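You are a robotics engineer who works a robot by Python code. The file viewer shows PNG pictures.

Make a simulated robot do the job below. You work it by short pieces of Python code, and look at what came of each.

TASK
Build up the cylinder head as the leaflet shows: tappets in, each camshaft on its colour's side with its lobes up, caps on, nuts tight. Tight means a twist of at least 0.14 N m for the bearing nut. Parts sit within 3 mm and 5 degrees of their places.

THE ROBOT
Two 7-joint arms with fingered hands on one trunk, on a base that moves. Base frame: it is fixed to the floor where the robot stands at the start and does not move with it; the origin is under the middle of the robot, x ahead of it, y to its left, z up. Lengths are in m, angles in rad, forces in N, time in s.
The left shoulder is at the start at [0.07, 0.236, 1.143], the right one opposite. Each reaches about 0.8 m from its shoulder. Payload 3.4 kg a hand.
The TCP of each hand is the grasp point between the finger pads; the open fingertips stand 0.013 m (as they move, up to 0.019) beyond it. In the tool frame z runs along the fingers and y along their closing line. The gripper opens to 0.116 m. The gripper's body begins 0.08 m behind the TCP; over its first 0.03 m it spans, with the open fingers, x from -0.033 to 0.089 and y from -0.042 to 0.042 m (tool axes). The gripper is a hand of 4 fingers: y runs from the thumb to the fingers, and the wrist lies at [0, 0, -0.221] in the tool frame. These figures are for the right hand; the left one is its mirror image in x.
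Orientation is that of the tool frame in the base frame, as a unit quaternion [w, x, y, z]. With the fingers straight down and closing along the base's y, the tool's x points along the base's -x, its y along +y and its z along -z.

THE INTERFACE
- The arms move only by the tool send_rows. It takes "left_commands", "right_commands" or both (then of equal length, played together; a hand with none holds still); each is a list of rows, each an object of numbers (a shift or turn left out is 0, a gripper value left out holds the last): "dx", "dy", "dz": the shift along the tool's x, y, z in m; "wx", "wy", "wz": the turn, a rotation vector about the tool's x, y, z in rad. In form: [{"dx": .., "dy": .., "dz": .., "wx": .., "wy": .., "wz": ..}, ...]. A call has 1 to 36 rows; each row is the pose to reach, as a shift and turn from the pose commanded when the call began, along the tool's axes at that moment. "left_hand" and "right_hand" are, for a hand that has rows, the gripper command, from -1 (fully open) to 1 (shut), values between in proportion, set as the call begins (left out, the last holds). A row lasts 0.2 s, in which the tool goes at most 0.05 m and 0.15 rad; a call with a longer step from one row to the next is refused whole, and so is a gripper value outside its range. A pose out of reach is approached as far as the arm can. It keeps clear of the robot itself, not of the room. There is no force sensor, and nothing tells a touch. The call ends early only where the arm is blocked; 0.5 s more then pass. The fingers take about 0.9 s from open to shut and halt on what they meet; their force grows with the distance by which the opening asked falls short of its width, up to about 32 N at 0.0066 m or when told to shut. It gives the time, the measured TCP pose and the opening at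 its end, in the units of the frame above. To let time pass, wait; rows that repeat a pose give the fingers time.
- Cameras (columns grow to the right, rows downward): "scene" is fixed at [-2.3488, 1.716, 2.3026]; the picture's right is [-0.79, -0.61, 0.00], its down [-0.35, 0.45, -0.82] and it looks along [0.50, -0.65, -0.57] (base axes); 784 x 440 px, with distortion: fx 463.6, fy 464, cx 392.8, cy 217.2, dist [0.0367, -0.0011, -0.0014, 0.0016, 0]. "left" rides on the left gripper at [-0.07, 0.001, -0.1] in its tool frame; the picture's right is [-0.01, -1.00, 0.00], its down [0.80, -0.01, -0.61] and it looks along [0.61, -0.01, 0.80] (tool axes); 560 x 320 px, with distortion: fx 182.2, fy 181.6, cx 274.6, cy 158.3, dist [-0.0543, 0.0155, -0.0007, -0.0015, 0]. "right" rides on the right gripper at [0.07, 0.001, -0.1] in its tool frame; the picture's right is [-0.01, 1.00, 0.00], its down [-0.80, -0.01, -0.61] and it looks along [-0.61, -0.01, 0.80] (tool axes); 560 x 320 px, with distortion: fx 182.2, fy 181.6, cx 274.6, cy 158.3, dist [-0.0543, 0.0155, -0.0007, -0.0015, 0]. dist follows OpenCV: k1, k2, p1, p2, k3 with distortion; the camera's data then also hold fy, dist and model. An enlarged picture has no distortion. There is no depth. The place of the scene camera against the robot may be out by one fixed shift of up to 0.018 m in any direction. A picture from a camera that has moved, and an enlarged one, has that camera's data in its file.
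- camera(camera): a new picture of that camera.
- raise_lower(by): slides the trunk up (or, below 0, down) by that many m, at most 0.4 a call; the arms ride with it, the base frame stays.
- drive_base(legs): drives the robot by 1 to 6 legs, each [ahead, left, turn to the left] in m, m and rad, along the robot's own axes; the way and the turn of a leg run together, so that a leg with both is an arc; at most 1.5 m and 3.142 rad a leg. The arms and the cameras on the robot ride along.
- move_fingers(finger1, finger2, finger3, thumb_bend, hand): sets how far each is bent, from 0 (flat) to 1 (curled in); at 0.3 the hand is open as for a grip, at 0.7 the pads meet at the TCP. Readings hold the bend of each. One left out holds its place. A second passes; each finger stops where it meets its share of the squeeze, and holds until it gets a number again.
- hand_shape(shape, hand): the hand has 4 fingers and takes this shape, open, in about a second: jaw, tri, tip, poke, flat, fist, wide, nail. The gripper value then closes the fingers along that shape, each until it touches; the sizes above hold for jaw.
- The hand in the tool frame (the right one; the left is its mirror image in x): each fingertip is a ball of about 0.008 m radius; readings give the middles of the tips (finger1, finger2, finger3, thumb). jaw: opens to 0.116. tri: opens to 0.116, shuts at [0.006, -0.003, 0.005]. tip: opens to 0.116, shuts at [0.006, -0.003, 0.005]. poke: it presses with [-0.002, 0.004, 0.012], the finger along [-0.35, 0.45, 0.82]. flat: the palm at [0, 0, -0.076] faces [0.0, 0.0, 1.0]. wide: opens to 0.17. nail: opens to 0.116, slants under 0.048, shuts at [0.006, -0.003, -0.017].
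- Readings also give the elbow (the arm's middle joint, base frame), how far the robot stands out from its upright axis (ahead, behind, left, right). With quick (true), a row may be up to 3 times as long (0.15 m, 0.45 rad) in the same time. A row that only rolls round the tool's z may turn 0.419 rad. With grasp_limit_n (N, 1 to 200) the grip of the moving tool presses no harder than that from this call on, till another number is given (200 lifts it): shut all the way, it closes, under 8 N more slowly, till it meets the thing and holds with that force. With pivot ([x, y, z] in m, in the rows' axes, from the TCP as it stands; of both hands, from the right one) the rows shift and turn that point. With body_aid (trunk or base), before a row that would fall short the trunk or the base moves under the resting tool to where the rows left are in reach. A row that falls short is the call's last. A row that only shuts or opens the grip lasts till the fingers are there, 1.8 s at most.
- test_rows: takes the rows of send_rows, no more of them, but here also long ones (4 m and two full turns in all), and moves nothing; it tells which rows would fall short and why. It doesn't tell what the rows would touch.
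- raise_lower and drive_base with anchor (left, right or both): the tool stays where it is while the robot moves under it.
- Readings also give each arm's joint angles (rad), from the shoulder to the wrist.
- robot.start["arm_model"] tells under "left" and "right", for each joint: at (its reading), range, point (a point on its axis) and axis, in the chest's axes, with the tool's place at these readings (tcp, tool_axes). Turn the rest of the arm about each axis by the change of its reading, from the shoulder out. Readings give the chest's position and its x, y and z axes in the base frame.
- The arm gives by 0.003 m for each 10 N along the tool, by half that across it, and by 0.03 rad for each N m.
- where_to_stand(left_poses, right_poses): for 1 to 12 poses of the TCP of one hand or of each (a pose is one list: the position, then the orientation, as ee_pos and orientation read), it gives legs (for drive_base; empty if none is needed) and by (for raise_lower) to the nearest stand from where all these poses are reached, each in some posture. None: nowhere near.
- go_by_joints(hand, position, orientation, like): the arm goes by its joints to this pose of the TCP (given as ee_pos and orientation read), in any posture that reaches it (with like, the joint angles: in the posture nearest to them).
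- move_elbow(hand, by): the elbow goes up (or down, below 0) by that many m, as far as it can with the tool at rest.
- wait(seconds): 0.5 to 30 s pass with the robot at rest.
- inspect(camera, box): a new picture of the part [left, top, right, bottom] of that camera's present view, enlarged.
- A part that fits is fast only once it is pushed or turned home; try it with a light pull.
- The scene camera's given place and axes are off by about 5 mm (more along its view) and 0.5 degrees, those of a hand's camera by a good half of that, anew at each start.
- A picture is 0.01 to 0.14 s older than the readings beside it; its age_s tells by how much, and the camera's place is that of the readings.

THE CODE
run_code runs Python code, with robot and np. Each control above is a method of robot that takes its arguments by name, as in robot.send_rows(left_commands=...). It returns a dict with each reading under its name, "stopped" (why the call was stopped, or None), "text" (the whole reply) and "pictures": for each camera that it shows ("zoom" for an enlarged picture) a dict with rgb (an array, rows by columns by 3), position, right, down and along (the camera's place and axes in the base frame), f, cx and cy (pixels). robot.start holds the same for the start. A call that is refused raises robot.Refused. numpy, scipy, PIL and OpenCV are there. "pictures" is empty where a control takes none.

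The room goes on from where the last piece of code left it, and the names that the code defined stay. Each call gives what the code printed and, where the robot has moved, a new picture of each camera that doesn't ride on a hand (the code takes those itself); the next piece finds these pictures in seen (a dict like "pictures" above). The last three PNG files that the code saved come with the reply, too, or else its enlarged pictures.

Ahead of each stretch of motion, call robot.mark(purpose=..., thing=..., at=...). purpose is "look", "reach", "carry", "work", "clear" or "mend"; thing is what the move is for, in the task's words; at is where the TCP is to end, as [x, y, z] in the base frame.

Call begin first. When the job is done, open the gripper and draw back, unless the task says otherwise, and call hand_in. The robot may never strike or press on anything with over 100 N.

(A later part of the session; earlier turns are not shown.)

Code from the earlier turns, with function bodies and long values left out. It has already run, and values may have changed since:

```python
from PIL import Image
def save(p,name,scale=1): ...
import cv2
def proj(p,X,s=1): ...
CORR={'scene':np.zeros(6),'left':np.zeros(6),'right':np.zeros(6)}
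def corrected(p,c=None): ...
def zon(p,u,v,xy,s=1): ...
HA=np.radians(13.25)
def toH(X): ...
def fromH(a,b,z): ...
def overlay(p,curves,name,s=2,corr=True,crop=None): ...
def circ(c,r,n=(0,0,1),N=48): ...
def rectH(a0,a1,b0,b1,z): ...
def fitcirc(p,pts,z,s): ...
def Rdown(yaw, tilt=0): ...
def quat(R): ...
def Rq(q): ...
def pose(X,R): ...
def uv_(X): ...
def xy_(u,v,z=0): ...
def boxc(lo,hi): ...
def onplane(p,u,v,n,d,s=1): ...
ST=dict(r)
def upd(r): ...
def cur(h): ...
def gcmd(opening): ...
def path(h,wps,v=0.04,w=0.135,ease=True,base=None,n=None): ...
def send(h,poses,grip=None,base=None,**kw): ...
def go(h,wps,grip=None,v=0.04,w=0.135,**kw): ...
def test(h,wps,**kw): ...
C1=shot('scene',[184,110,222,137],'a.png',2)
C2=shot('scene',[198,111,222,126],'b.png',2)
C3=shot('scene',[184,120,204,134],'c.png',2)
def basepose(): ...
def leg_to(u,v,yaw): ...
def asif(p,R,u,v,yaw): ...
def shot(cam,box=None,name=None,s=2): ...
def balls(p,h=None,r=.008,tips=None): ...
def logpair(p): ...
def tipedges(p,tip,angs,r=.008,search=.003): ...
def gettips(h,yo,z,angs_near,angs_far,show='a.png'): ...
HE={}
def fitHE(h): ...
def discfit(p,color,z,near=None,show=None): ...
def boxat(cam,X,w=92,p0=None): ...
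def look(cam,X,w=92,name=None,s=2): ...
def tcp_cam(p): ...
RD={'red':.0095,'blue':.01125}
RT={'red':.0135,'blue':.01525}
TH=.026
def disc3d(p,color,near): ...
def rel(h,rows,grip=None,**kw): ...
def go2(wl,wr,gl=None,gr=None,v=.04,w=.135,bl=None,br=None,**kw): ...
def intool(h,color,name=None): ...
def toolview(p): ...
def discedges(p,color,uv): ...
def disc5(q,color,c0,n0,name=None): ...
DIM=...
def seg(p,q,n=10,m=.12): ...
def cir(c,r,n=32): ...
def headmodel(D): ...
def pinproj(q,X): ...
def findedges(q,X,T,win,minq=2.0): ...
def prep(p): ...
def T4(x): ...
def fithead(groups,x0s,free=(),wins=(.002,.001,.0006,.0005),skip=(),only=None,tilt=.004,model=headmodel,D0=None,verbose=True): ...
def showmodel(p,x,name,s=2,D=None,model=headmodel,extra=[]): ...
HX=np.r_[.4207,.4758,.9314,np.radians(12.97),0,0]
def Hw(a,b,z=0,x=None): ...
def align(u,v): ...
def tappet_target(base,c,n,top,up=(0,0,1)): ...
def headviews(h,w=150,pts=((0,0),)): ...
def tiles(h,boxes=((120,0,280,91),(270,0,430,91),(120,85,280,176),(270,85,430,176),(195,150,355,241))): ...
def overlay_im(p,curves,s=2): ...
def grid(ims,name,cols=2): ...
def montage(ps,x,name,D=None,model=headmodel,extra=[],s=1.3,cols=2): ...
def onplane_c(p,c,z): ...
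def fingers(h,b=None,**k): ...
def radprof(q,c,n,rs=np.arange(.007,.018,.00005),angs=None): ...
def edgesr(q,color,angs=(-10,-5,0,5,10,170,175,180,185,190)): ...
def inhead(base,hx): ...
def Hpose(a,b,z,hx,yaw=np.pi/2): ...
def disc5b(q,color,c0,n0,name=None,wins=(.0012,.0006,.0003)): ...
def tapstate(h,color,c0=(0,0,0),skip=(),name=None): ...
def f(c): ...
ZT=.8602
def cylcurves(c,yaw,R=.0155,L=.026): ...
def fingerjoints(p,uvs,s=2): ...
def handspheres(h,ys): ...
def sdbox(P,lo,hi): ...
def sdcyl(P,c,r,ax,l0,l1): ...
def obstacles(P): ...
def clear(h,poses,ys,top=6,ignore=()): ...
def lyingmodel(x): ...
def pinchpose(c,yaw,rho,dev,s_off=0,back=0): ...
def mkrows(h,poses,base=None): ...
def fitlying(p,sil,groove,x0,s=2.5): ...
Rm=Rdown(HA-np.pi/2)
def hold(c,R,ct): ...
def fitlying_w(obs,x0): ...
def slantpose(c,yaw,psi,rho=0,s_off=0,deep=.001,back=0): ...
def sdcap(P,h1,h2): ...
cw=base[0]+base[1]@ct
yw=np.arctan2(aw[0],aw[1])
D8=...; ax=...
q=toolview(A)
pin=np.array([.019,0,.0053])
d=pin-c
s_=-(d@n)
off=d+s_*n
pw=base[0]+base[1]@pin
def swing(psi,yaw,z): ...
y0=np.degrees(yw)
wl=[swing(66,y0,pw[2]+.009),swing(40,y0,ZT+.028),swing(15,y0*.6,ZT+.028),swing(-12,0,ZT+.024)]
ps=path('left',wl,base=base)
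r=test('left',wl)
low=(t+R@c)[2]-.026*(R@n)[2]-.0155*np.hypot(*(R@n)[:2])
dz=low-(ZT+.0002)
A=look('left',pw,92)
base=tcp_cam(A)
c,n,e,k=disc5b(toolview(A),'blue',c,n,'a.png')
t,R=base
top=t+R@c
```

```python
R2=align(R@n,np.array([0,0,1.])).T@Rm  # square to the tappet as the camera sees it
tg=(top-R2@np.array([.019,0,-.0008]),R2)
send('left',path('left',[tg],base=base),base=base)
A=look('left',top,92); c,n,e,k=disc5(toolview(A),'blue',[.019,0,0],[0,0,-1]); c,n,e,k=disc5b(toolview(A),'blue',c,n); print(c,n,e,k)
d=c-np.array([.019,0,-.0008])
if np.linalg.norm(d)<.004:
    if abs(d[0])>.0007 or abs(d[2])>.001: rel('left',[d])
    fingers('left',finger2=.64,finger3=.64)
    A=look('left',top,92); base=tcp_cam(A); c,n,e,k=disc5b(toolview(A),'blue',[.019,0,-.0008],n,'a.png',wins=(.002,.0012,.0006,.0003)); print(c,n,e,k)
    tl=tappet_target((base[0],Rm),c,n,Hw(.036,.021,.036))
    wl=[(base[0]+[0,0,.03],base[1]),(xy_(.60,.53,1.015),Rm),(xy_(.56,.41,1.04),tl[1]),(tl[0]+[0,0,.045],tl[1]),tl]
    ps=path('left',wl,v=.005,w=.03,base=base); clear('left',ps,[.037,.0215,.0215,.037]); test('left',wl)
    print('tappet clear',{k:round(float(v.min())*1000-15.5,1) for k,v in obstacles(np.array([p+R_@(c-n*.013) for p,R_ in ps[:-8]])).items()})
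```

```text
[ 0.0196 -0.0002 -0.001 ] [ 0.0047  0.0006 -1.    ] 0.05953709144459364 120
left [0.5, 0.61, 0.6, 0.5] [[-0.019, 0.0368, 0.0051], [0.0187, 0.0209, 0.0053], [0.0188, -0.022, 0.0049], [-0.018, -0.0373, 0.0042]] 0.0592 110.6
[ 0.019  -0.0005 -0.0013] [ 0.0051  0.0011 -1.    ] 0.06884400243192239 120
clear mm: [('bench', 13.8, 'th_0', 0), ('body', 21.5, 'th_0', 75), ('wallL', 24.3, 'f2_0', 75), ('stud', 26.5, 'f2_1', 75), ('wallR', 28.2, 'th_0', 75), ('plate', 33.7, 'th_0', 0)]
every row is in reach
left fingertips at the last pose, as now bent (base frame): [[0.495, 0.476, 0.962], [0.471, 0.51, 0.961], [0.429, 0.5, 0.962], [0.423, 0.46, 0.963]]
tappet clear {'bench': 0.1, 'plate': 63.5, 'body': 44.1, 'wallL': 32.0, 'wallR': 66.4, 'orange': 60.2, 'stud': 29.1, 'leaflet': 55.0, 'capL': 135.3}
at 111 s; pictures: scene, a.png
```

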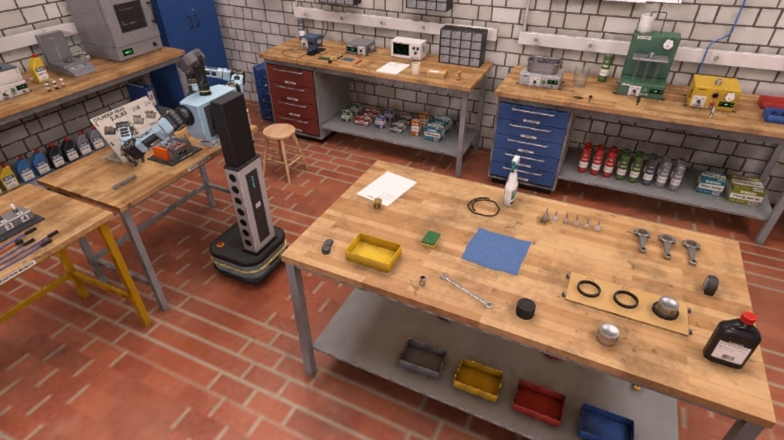

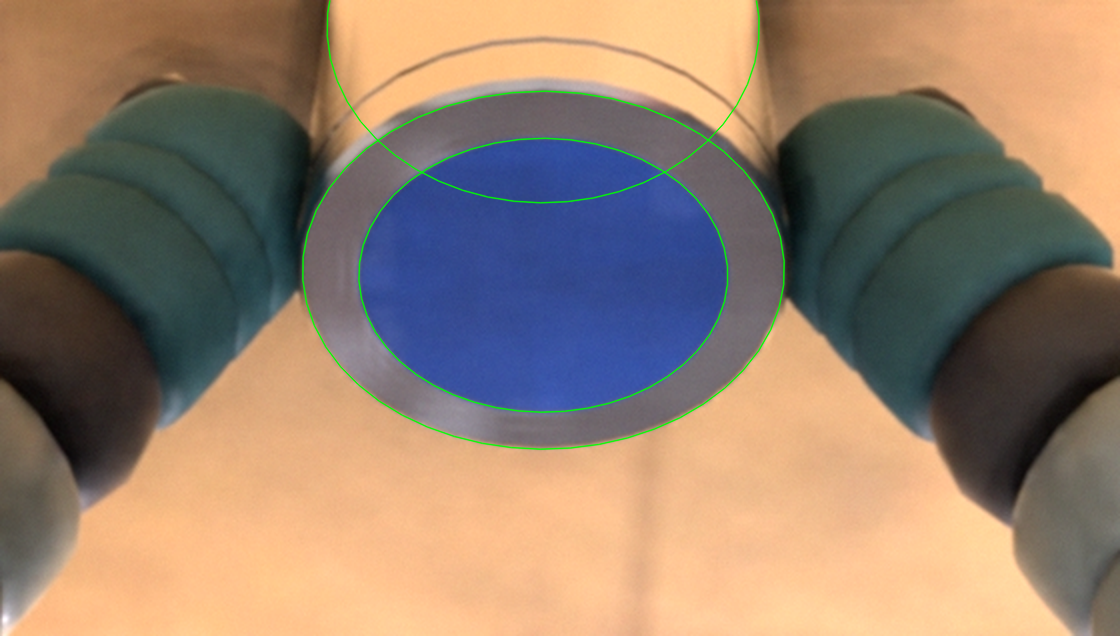

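```python
robot.mark(purpose='carry',thing='blue tappet',at=list(tl[0]))
rel('left',[(0,0,-.008),(0,0,-.02)])
A=look('left',top+[0,0,.02],92); base=tcp_cam(A); c1,n1,e,k=disc5b(toolview(A),'blue',c,n); print(c1,n1,e,k)
def tapstate(h,color,c0=(0,0,0),skip=(),name=None):
    t,R=cur(h);A=look(h,t+R@np.array(c0),92); q=toolview(A)
    c,n,e,k=disc5(q,color,c0,[0,0,-1]); c,n,e,k=disc5b(q,color,c,n)
    V=tiles(h); xs,_=fithead([V],[HX],wins=(.005,.003,.0015,.0008,.0005),skip=skip)
    base=tcp_cam(A);t,R=base;Rh,th=T4(xs[0])
    print('in tool',c,n,round(e,3),k,'top in head',Rh.T@(t+R@c-th),'bottom',Rh.T@(t+R@(c-n*TH)-th))
    if name: montage(V[:4],xs[0],name,extra=[(circ(t+R@c,RD[color],R@n),(255,255,0)),(circ(t+R@(c-n*TH),RT[color],R@n),(255,255,0))])
    return base,c,n,xs[0]
if np.linalg.norm(c1-c)<.0008:
    tl=tappet_target((base[0],Rm),c1,n1,Hw(.036,.021,.034))
    wl=[(xy_(.60,.53,1.005),Rm),(xy_(.56,.41,1.03),tl[1]),(tl[0]+[0,0,.04],tl[1]),tl]
    send('left',path('left',wl,base=base),base=base)
    base,c,n,hx=tapstate('left','blue',c1,name='a.png')
```

```text
[ 0.019  -0.0011 -0.0013] [ 0.0165 -0.0012 -0.9999] 0.08545118974033013 120
pose [0.4187 0.474  0.9293] yaw 12.89 tilt [ 0.32 -0.01] sd mm [0.01 0.01 0.03]
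edges 356 inliers 334 med px 0.26
in tool [ 0.0191 -0.0011 -0.0009] [ 0.0311 -0.0032 -0.9995] 0.045 120 top in head [0.0355 0.0232 0.0344] bottom [0.0355 0.0226 0.0084]
at 115 s; pictures: scene, a.png
```

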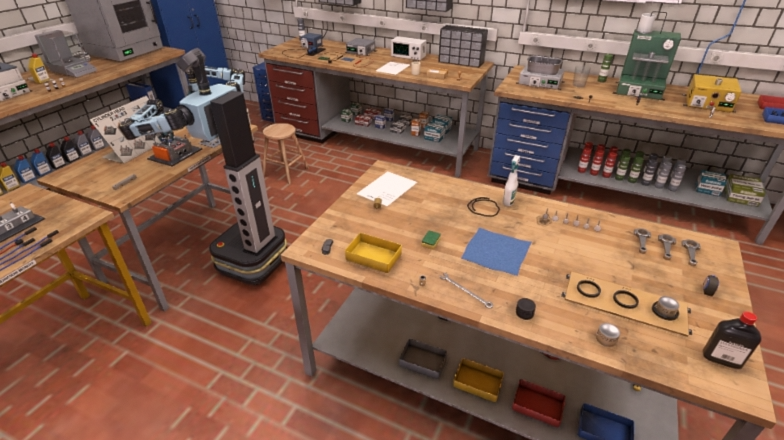

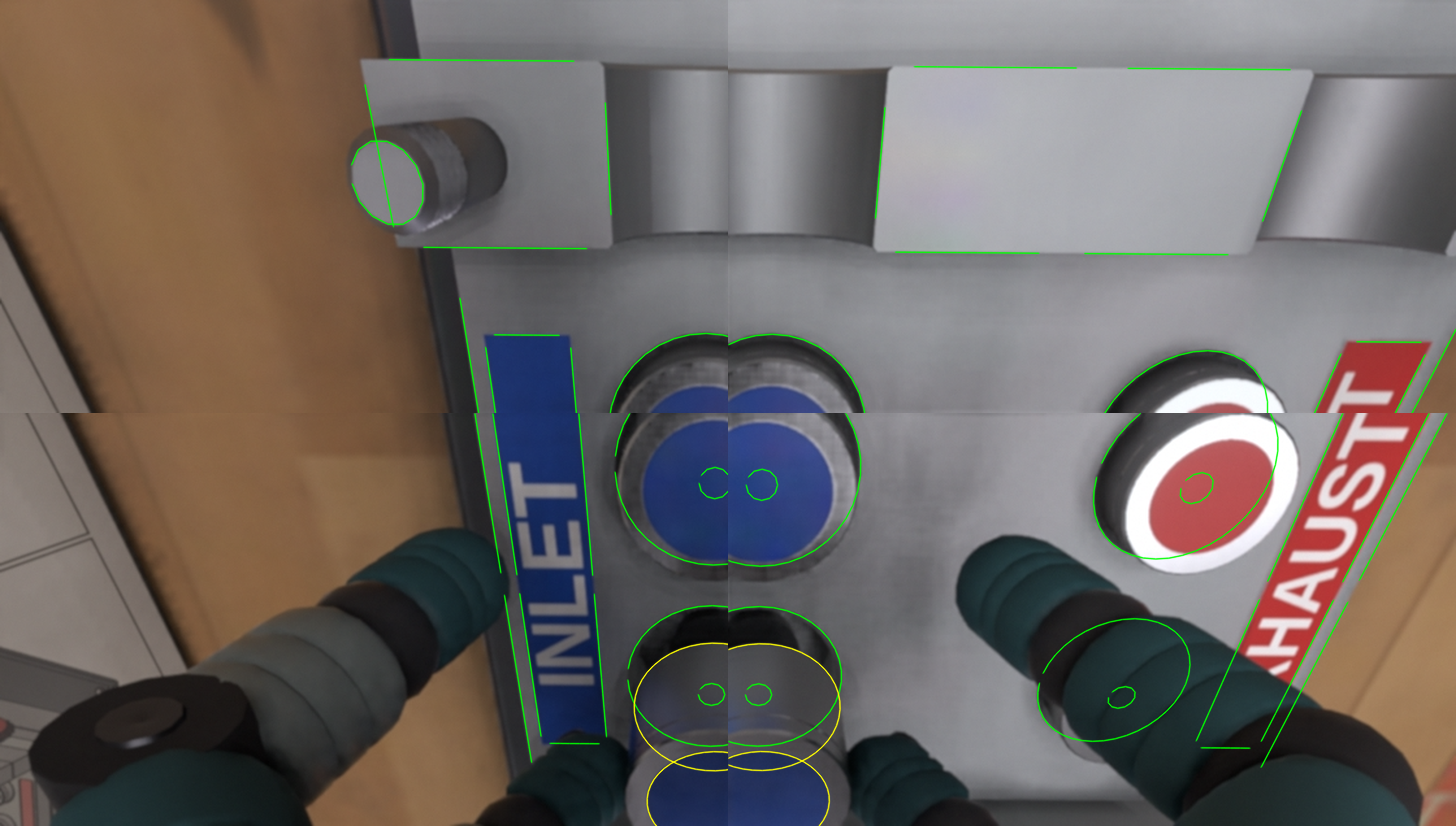

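```python
up=T4(hx)[0][:,2]
tg=tappet_target(base,c,n,Hw(.036,.021,.0282,hx),up)
send('left',[tg,tg],base=base)
base,c,n,hx=tapstate('left','blue',c)
t,R=base; A=look('left',Hw(.036,.021,.008,hx),92); A['rgb']=np.clip(A['rgb']*1.8,0,255).astype('u1')
overlay(A,[circ(Hw(.036,.021,0,hx),.01686),(circ(t+R@c,RD['blue'],R@n),(255,255,0)),(circ(t+R@(c-n*TH),RT['blue'],R@n),(255,255,0))],'a.png',2.5)
```

```text
pose [0.4201 0.473  0.9304] yaw 12.89 tilt [ 0.29 -0.01] sd mm [0.01 0.01 0.02]
edges 361 inliers 337 med px 0.24
in tool [ 0.019  -0.0011 -0.001 ] [ 0.0338 -0.0027 -0.9994] 0.042 120 top in head [0.0355 0.0211 0.0287] bottom [0.0354 0.0211 0.0027]
at 116 s; pictures: scene, a.png
```

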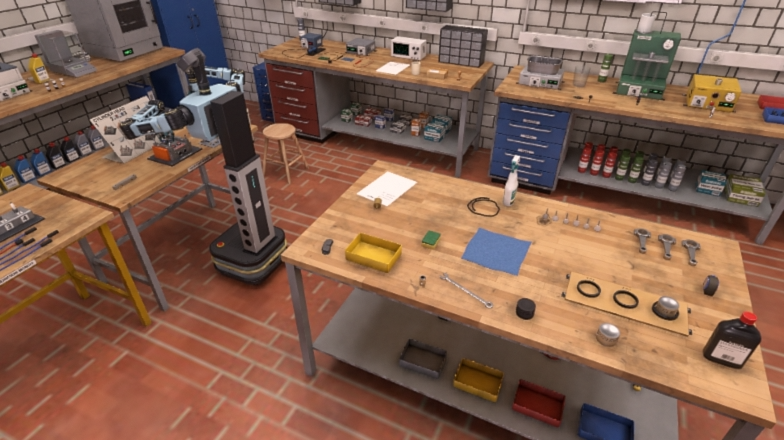

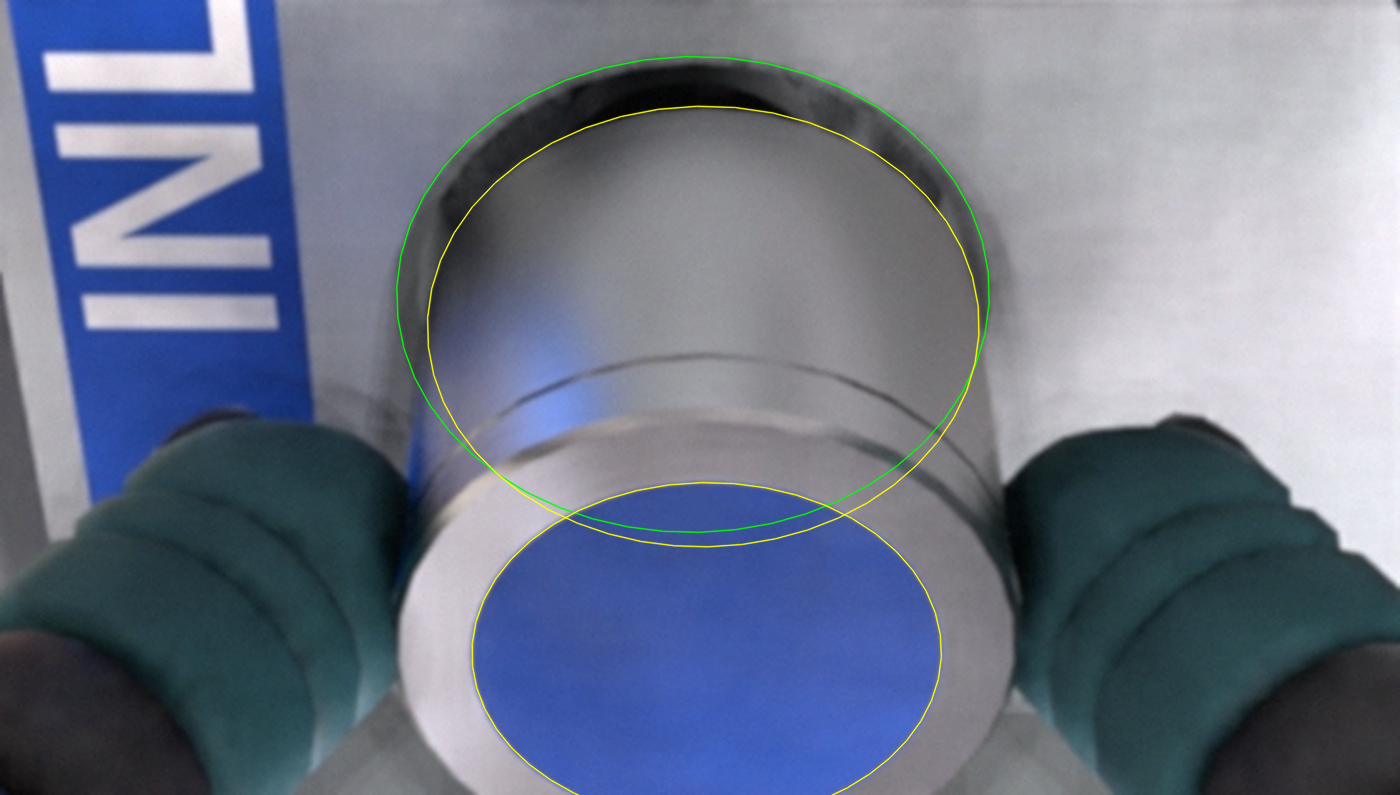

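```python
up=T4(hx)[0][:,2]
ps=[tappet_target(base,c,n,Hw(.036,.0211,z,hx),up) for z in (.028,.026,.023,.0195,.017)]
send('left',ps,base=base)
base,c,n,hx=tapstate('left','blue',c); Rh,th=T4(hx); top=Rh.T@(base[0]+base[1]@c-th)
if top[2]<.0185:
    robot.mark(purpose='clear',thing='blue tappet',at=list(Hw(.036,.021,.1)))
    fingers('left',finger2=.565,finger3=.565)
    base,c,n,hx=tapstate('left','blue',c+[0,0,.007],name='a.png')
```

```text
pose [0.4206 0.4733 0.9287] yaw 12.85 tilt [ 0.3  -0.03] sd mm [0.01 0.01 0.02]
edges 332 inliers 293 med px 0.25
in tool [ 0.0189 -0.0012 -0.001 ] [ 0.0381 -0.0017 -0.9993] 0.048 120 top in head [0.0362 0.0213 0.0174] bottom [ 0.0362  0.0213 -0.0086]
left [0.5, 0.57, 0.56, 0.5] [[-0.019, 0.0368, 0.0051], [0.0191, 0.027, 0.0053], [0.0183, -0.0283, 0.0047], [-0.018, -0.0373, 0.0042]] 0.0592 118.2
pose [0.4206 0.4733 0.9287] yaw 12.84 tilt [ 0.29 -0.01] sd mm [0.01 0.01 0.02]
edges 344 inliers 305 med px 0.28
in tool [ 0.0189 -0.0015  0.007 ] [ 0.0394 -0.0001 -0.9992] 0.052 120 top in head [0.0359 0.0215 0.0096] bottom [ 0.0359  0.0215 -0.0164]
at 118 s; pictures: scene, a.png
```

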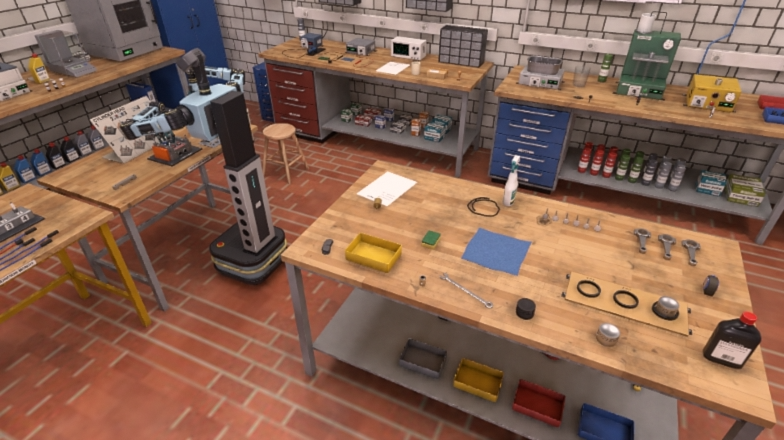

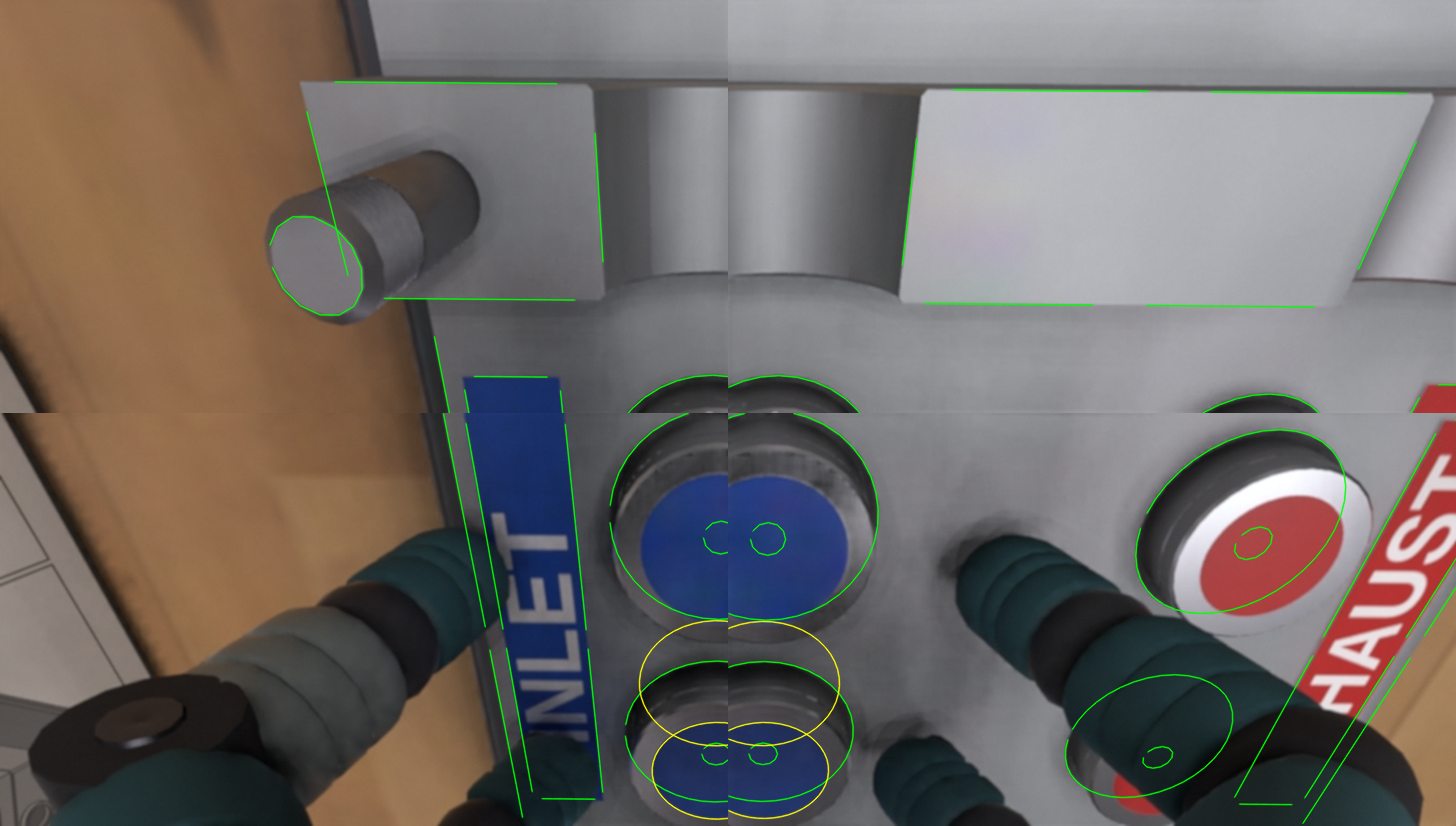

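```python
K1=shot('right',[210,12,350,92],'a.png',2.5);K2=shot('right',[225,60,335,122],'b.png',2.5);K3=shot('right',[225,113,335,175],'c.png',2.5)
print(uv_(tcp_cam(K1)[0]),uv_(corrected(K1)['position']))
```

```text
[ 0.6162 -0.0192  1.0598] [ 0.6146 -0.0892  1.1594]
at 118 s; pictures: a.png, b.png, c.png
```

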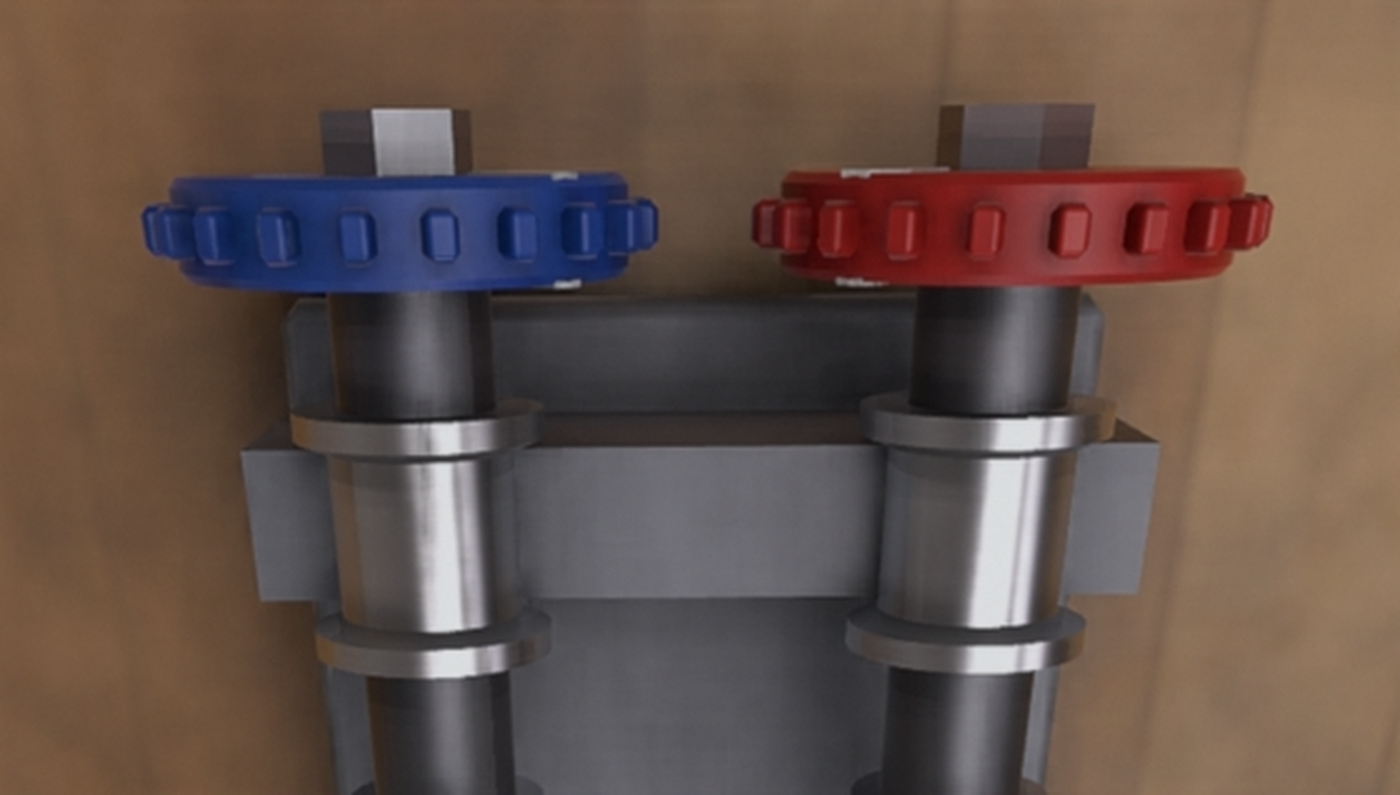

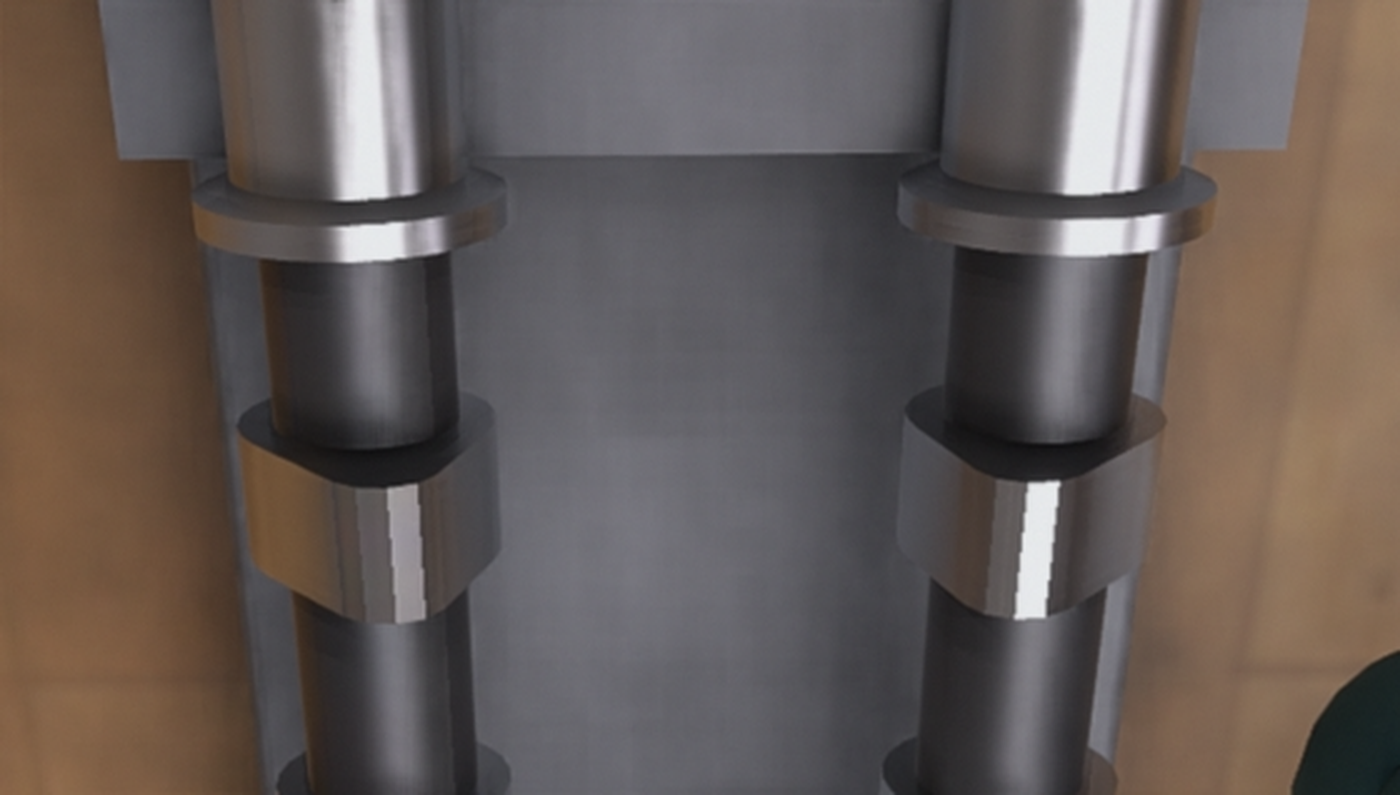

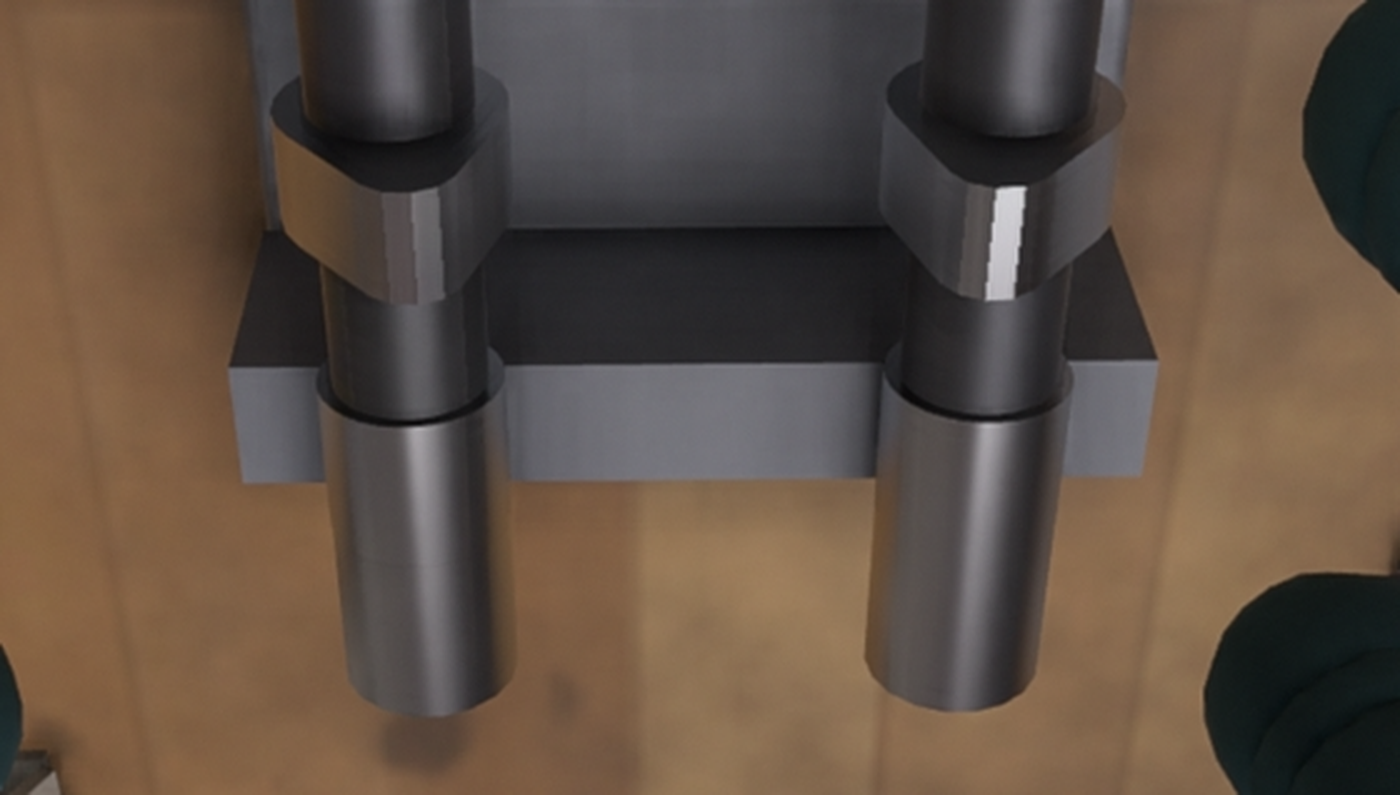

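```python
def leafpt(v,z): return xy_(.7112-.021*(v-.434)+.6*(z-.8736),v,z)
def leafview(cam,v0,v1,z0,z1,name,res=1100):
    p0=shot(cam); uv=proj(corrected(p0),[leafpt(v,z) for v in(v0,v1) for z in(z0,z1)]); W,H=(784,440) if cam=='scene' else (560,320)
    b=[max(uv[:,0].min()-3,0),max(uv[:,1].min()-3,0),min(uv[:,0].max()+3,W),min(uv[:,1].max()+3,H)]; p=shot(cam,b); q=corrected(p)
    nz=int(res*(z1-z0)/.857/(v1-v0)); V,Z=np.meshgrid(np.linspace(v1,v0,res),np.linspace(z1,z0,nz)); U=.7112-.021*(V-.434)+.6*(Z-.8736)
    c,s=np.cos(HA),np.sin(HA); X=np.stack([c*U-s*V,s*U+c*V,Z],-1).reshape(-1,3); uv,_=pinproj(q,X)
    im=cv2.remap(p['rgb'],uv[:,0].reshape(V.shape).astype('f4'),uv[:,1].reshape(V.shape).astype('f4'),cv2.INTER_CUBIC); Image.fromarray(np.clip(im*1.4,0,255).astype('u1')).save(name); print(b)
p=shot('left',None,'a.png')
leafview('left',.285,.385,.875,.96,'b.png',900); leafview('right',.185,.285,.875,.96,'c.png',900)
```

```text
[0, 0, np.float64(132.13482738083997), np.float64(185.50527759423736)]
[np.float64(187.78306728112625), np.float64(177.09152894327866), np.float64(238.4834448391781), np.float64(244.1201513163566)]
at 118 s; pictures: a.png, b.png, c.png
```

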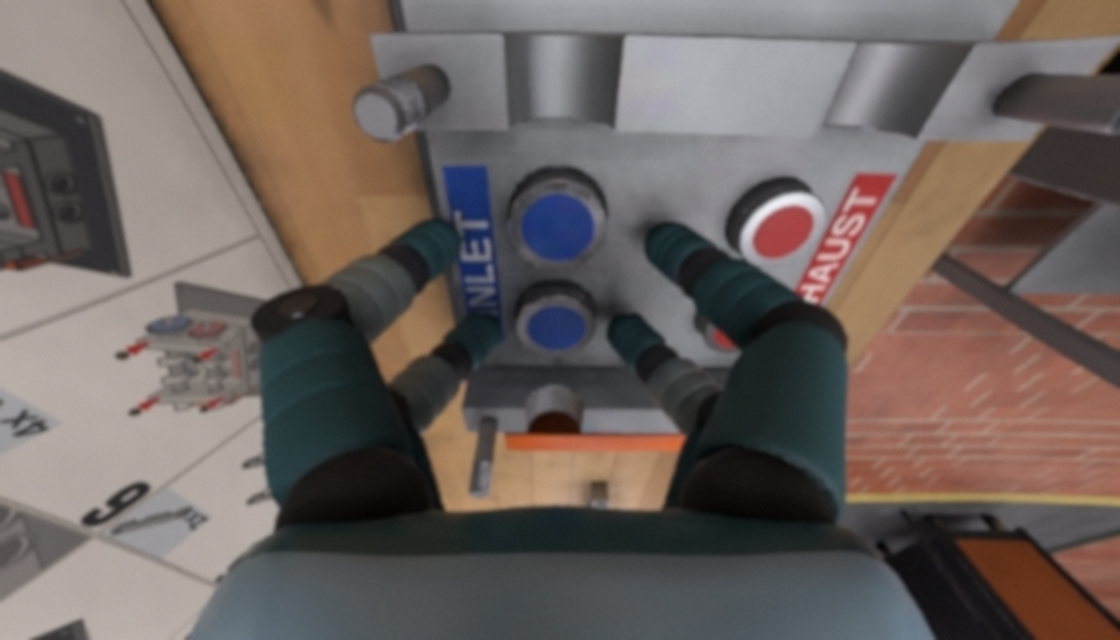

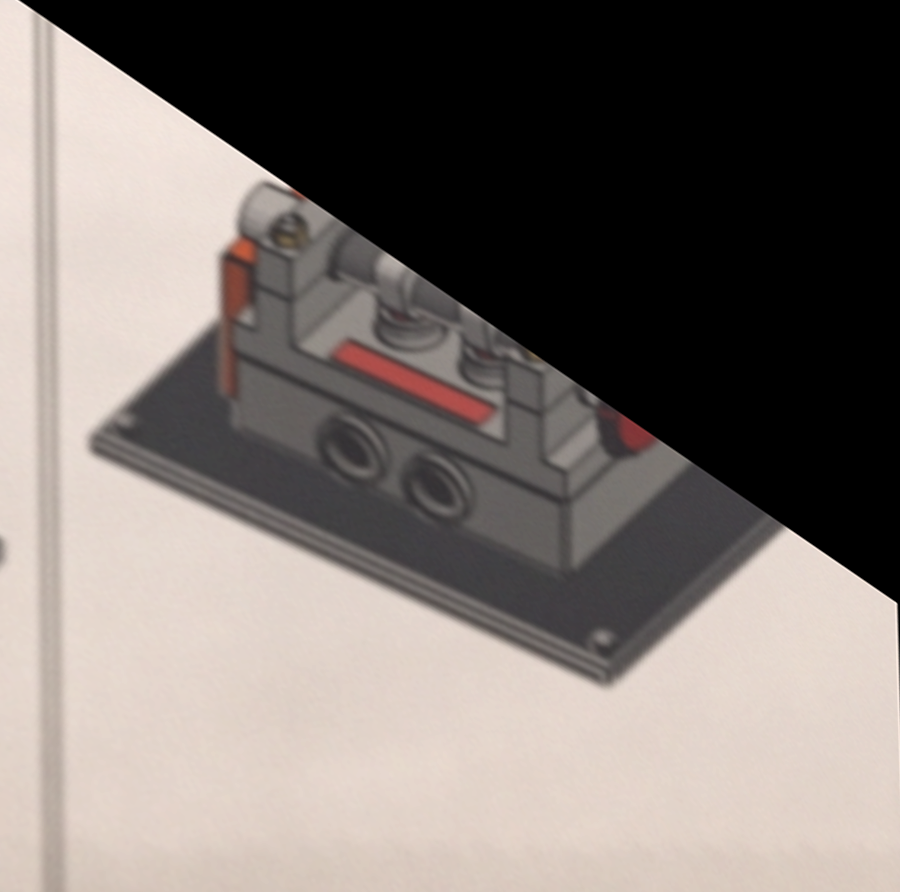

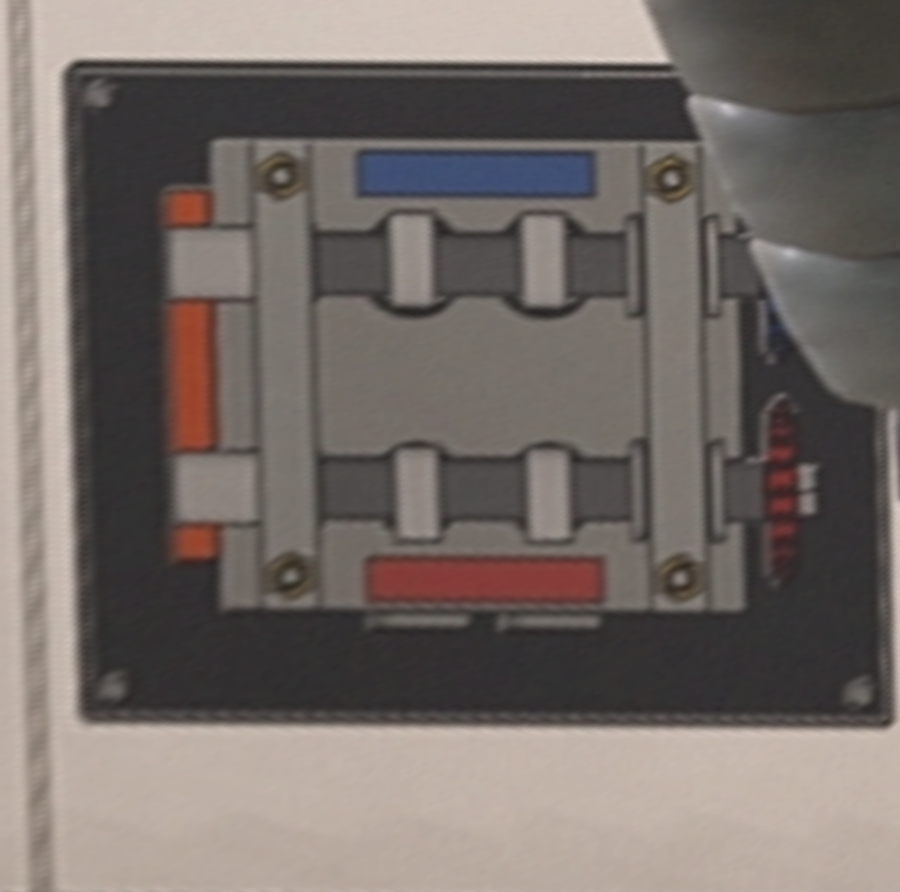

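```python
import inspect as _i
print(DIM, CORR, HE)
ps=shot('scene',name='s.png',s=2); pr=shot('right',name='r.png',s=2.5)
```

```text
{'A': 0.075, 'wi': 0.053, 'wo': 0.071, 'wh': 0.0245, 'do': 0.083, 'ba': 0.036, 'bb': 0.021, 'rr': 0.01486, 'rb': 0.01686, 'sa': 0.064, 'sb': 0.062, 'sh': 0.0565, 'sr': 0.003, 'vh': 0.005, 'vr': 0.0026, 'l0': 0.05815, 'l1': 0.0721, 'lb': 0.0374, 'sw': 0.01216} {'scene': array([-0.0022, -0.    ,  0.0051, -0.0134, -0.0041, -0.0032]), 'left': array([ 0.0004, -0.0002, -0.0025, -0.0088, -0.0063, -0.0004]), 'right': array([ 0.0008, -0.0004,  0.0003, -0.0002,  0.0027,  0.002 ]), 'none': array([0., 0., 0., 0., 0., 0.])} {'right': (array([ 0.0701,  0.0018, -0.0995]), array([[-0.0087, -0.7947, -0.6069],
       [ 1.    , -0.0085, -0.0032],
       [-0.0026, -0.6069,  0.7948]])), 'left': (array([-0.0717,  0.0007, -0.1019]), array([[-0.0043,  0.7895,  0.6138],
       [-1.    , -0.0077,  0.0029],
       [ 0.007 , -0.6137,  0.7895]]))}
at 118 s; pictures: s.png, r.png
```

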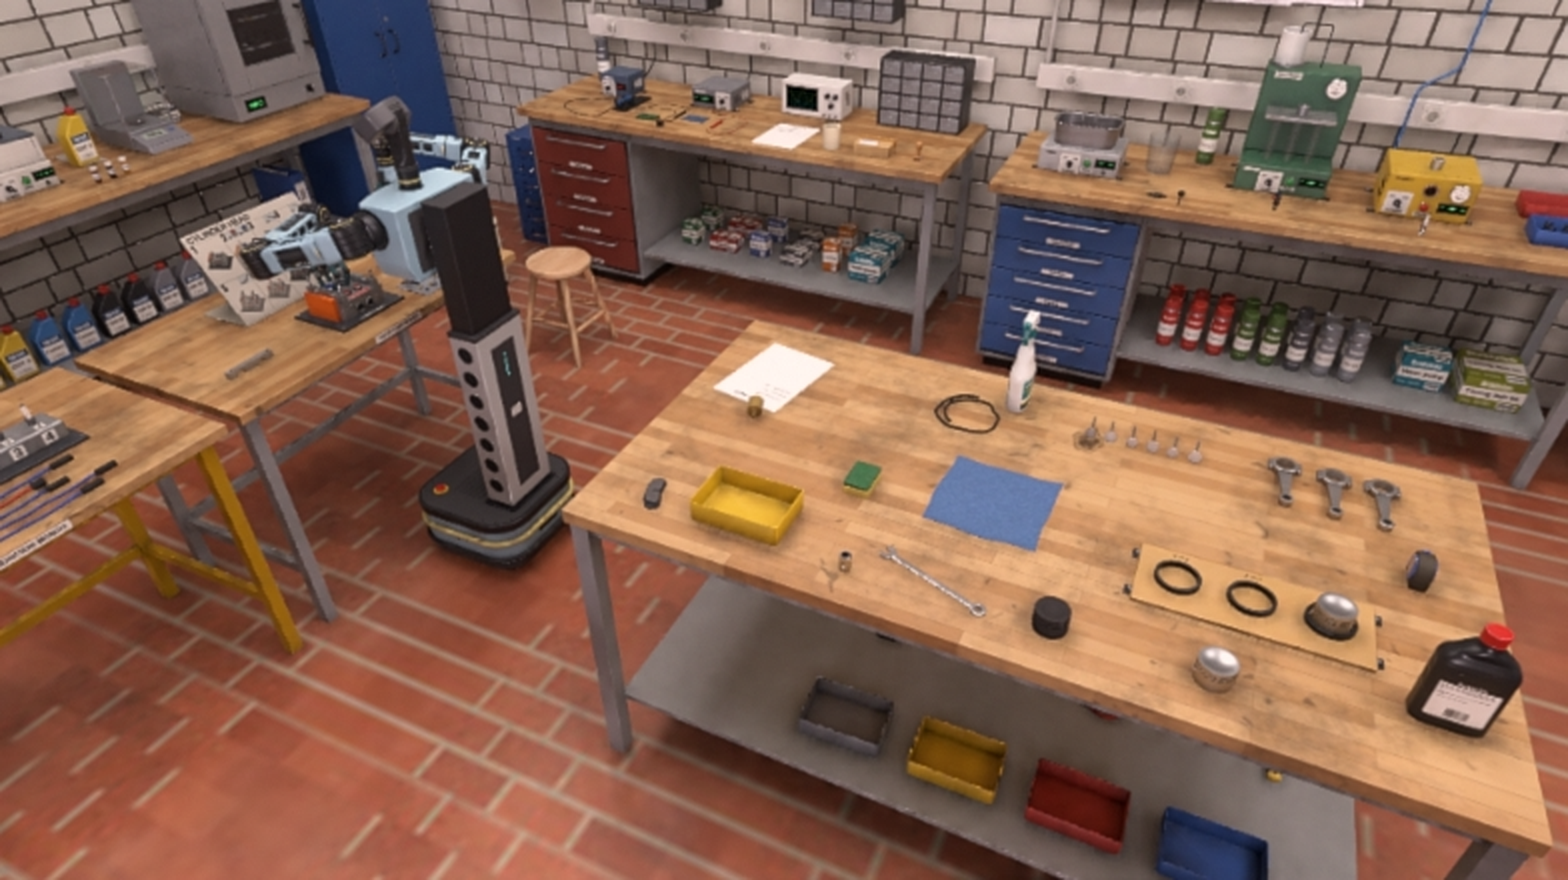

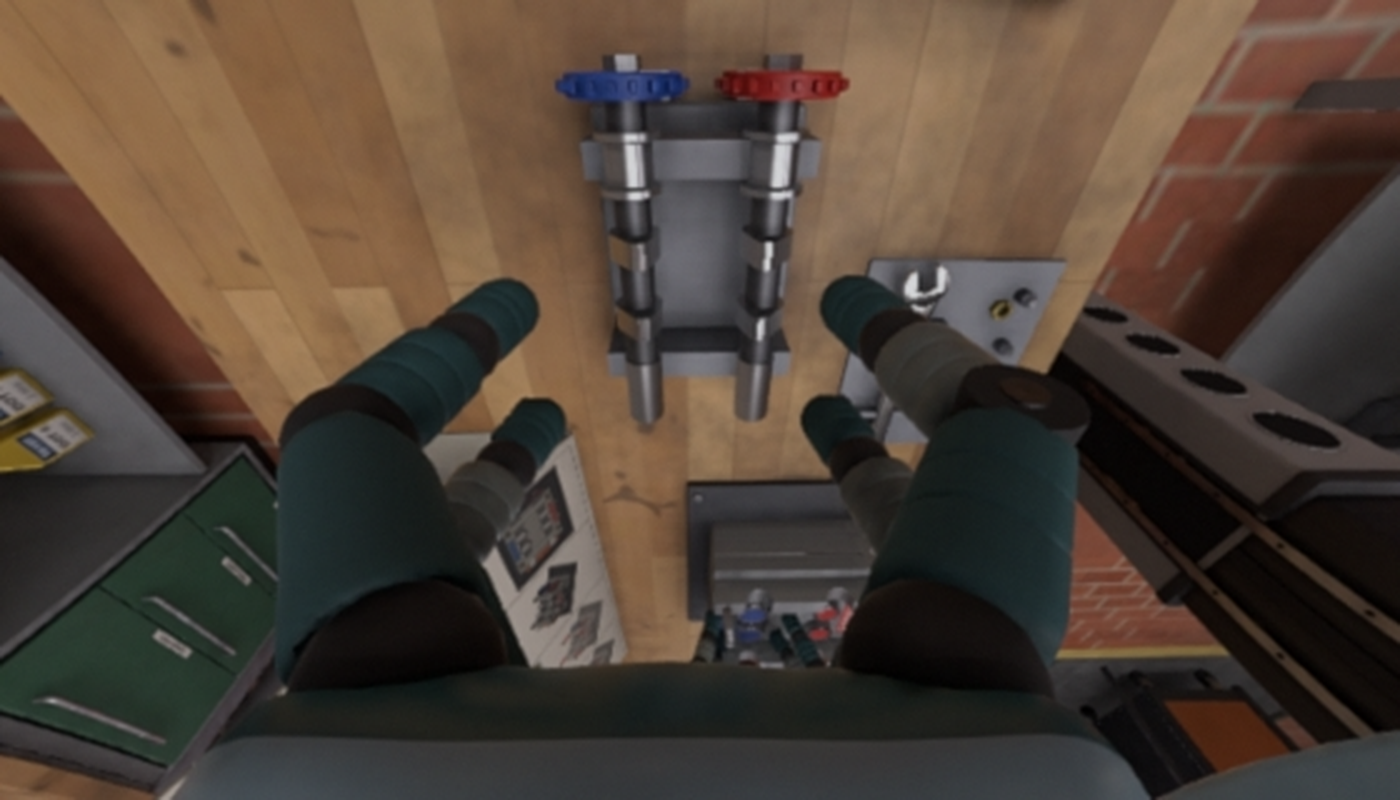

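```python
A1=shot('right',(215,15,345,90),'a1.png',2); A2=shot('right',(225,80,335,143),'a2.png',2); A3=shot('right',(228,120,332,180),'a3.png',2)
print(A1['rgb'].shape)
```

```text
(318, 560, 3)
at 118 s; pictures: a1.png, a2.png, a3.png
```

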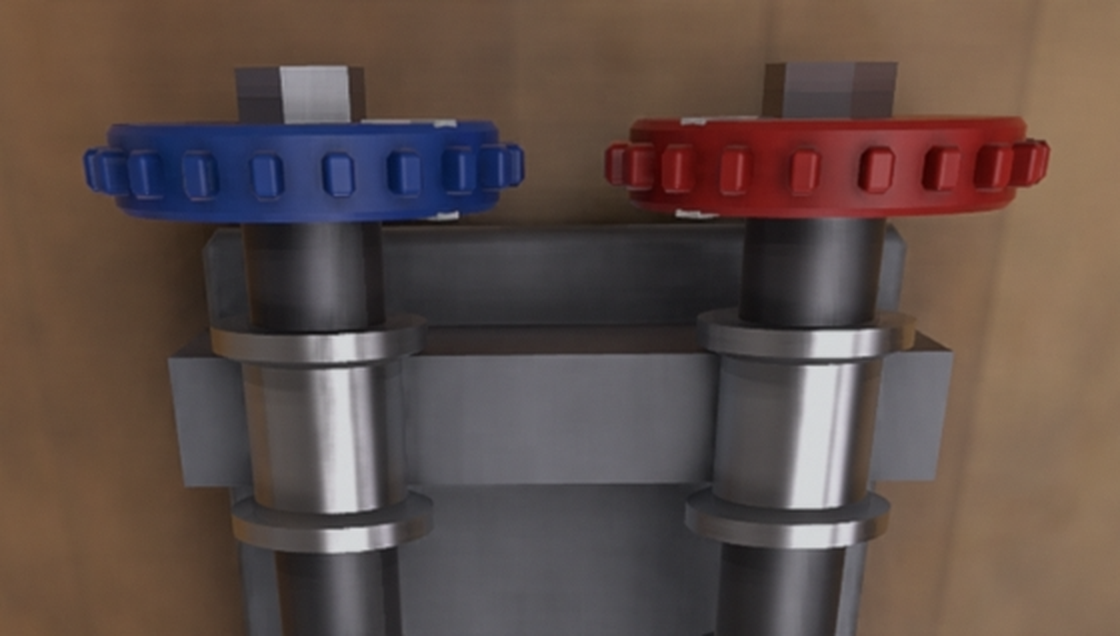

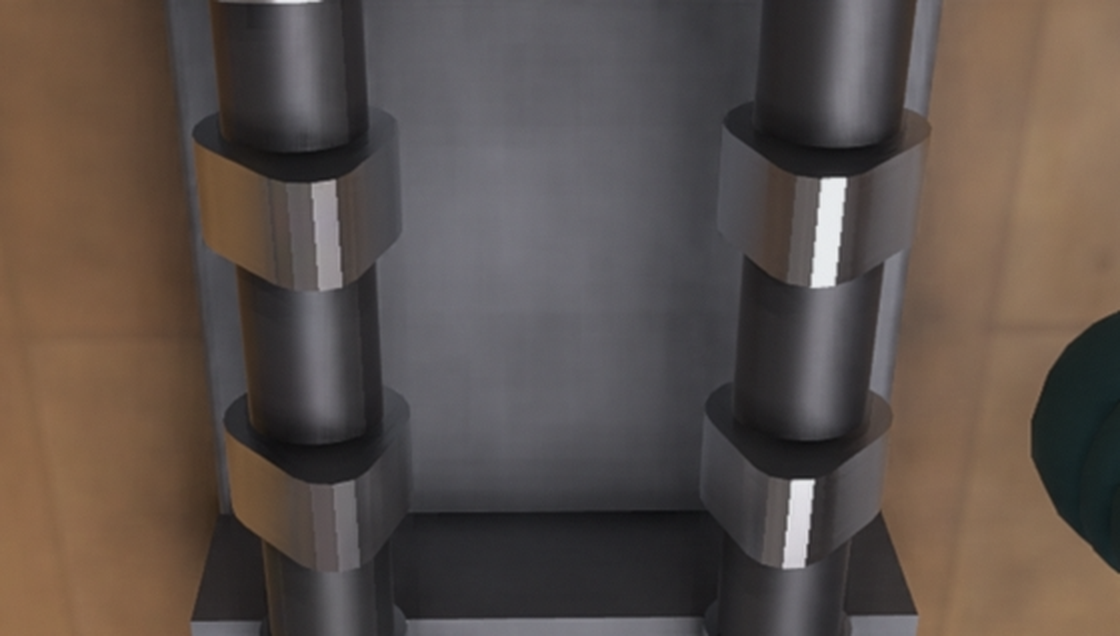

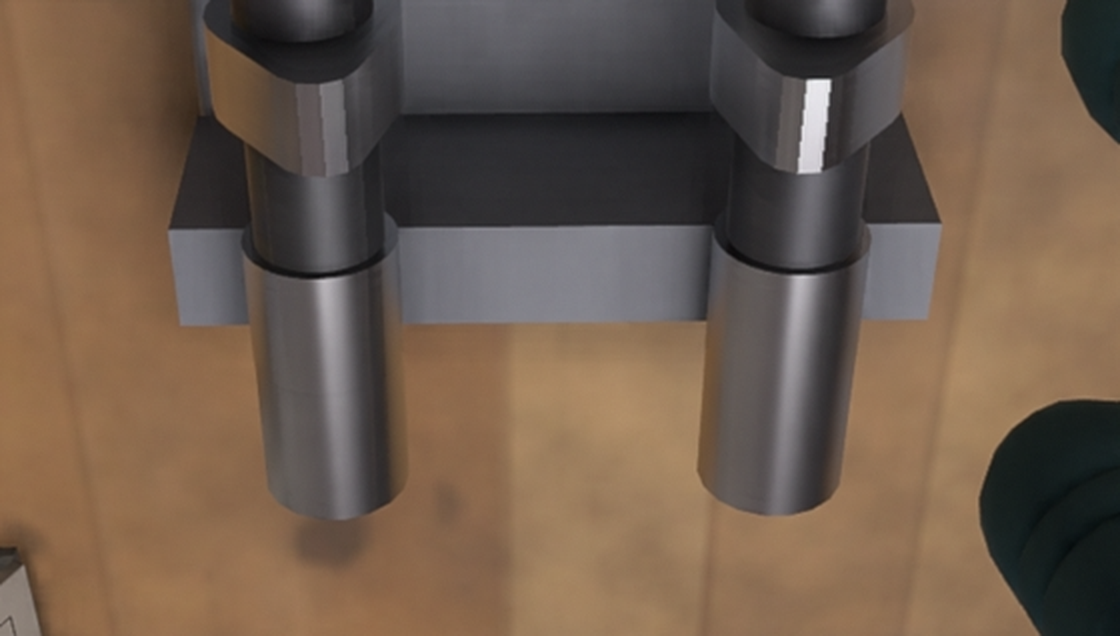

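```python
save(C1,'c1.png',1.6); save(C2,'c2.png',1.6); save(C3,'c3.png',1.6)
```

```text
at 118 s; pictures: c1.png, c2.png, c3.png
```

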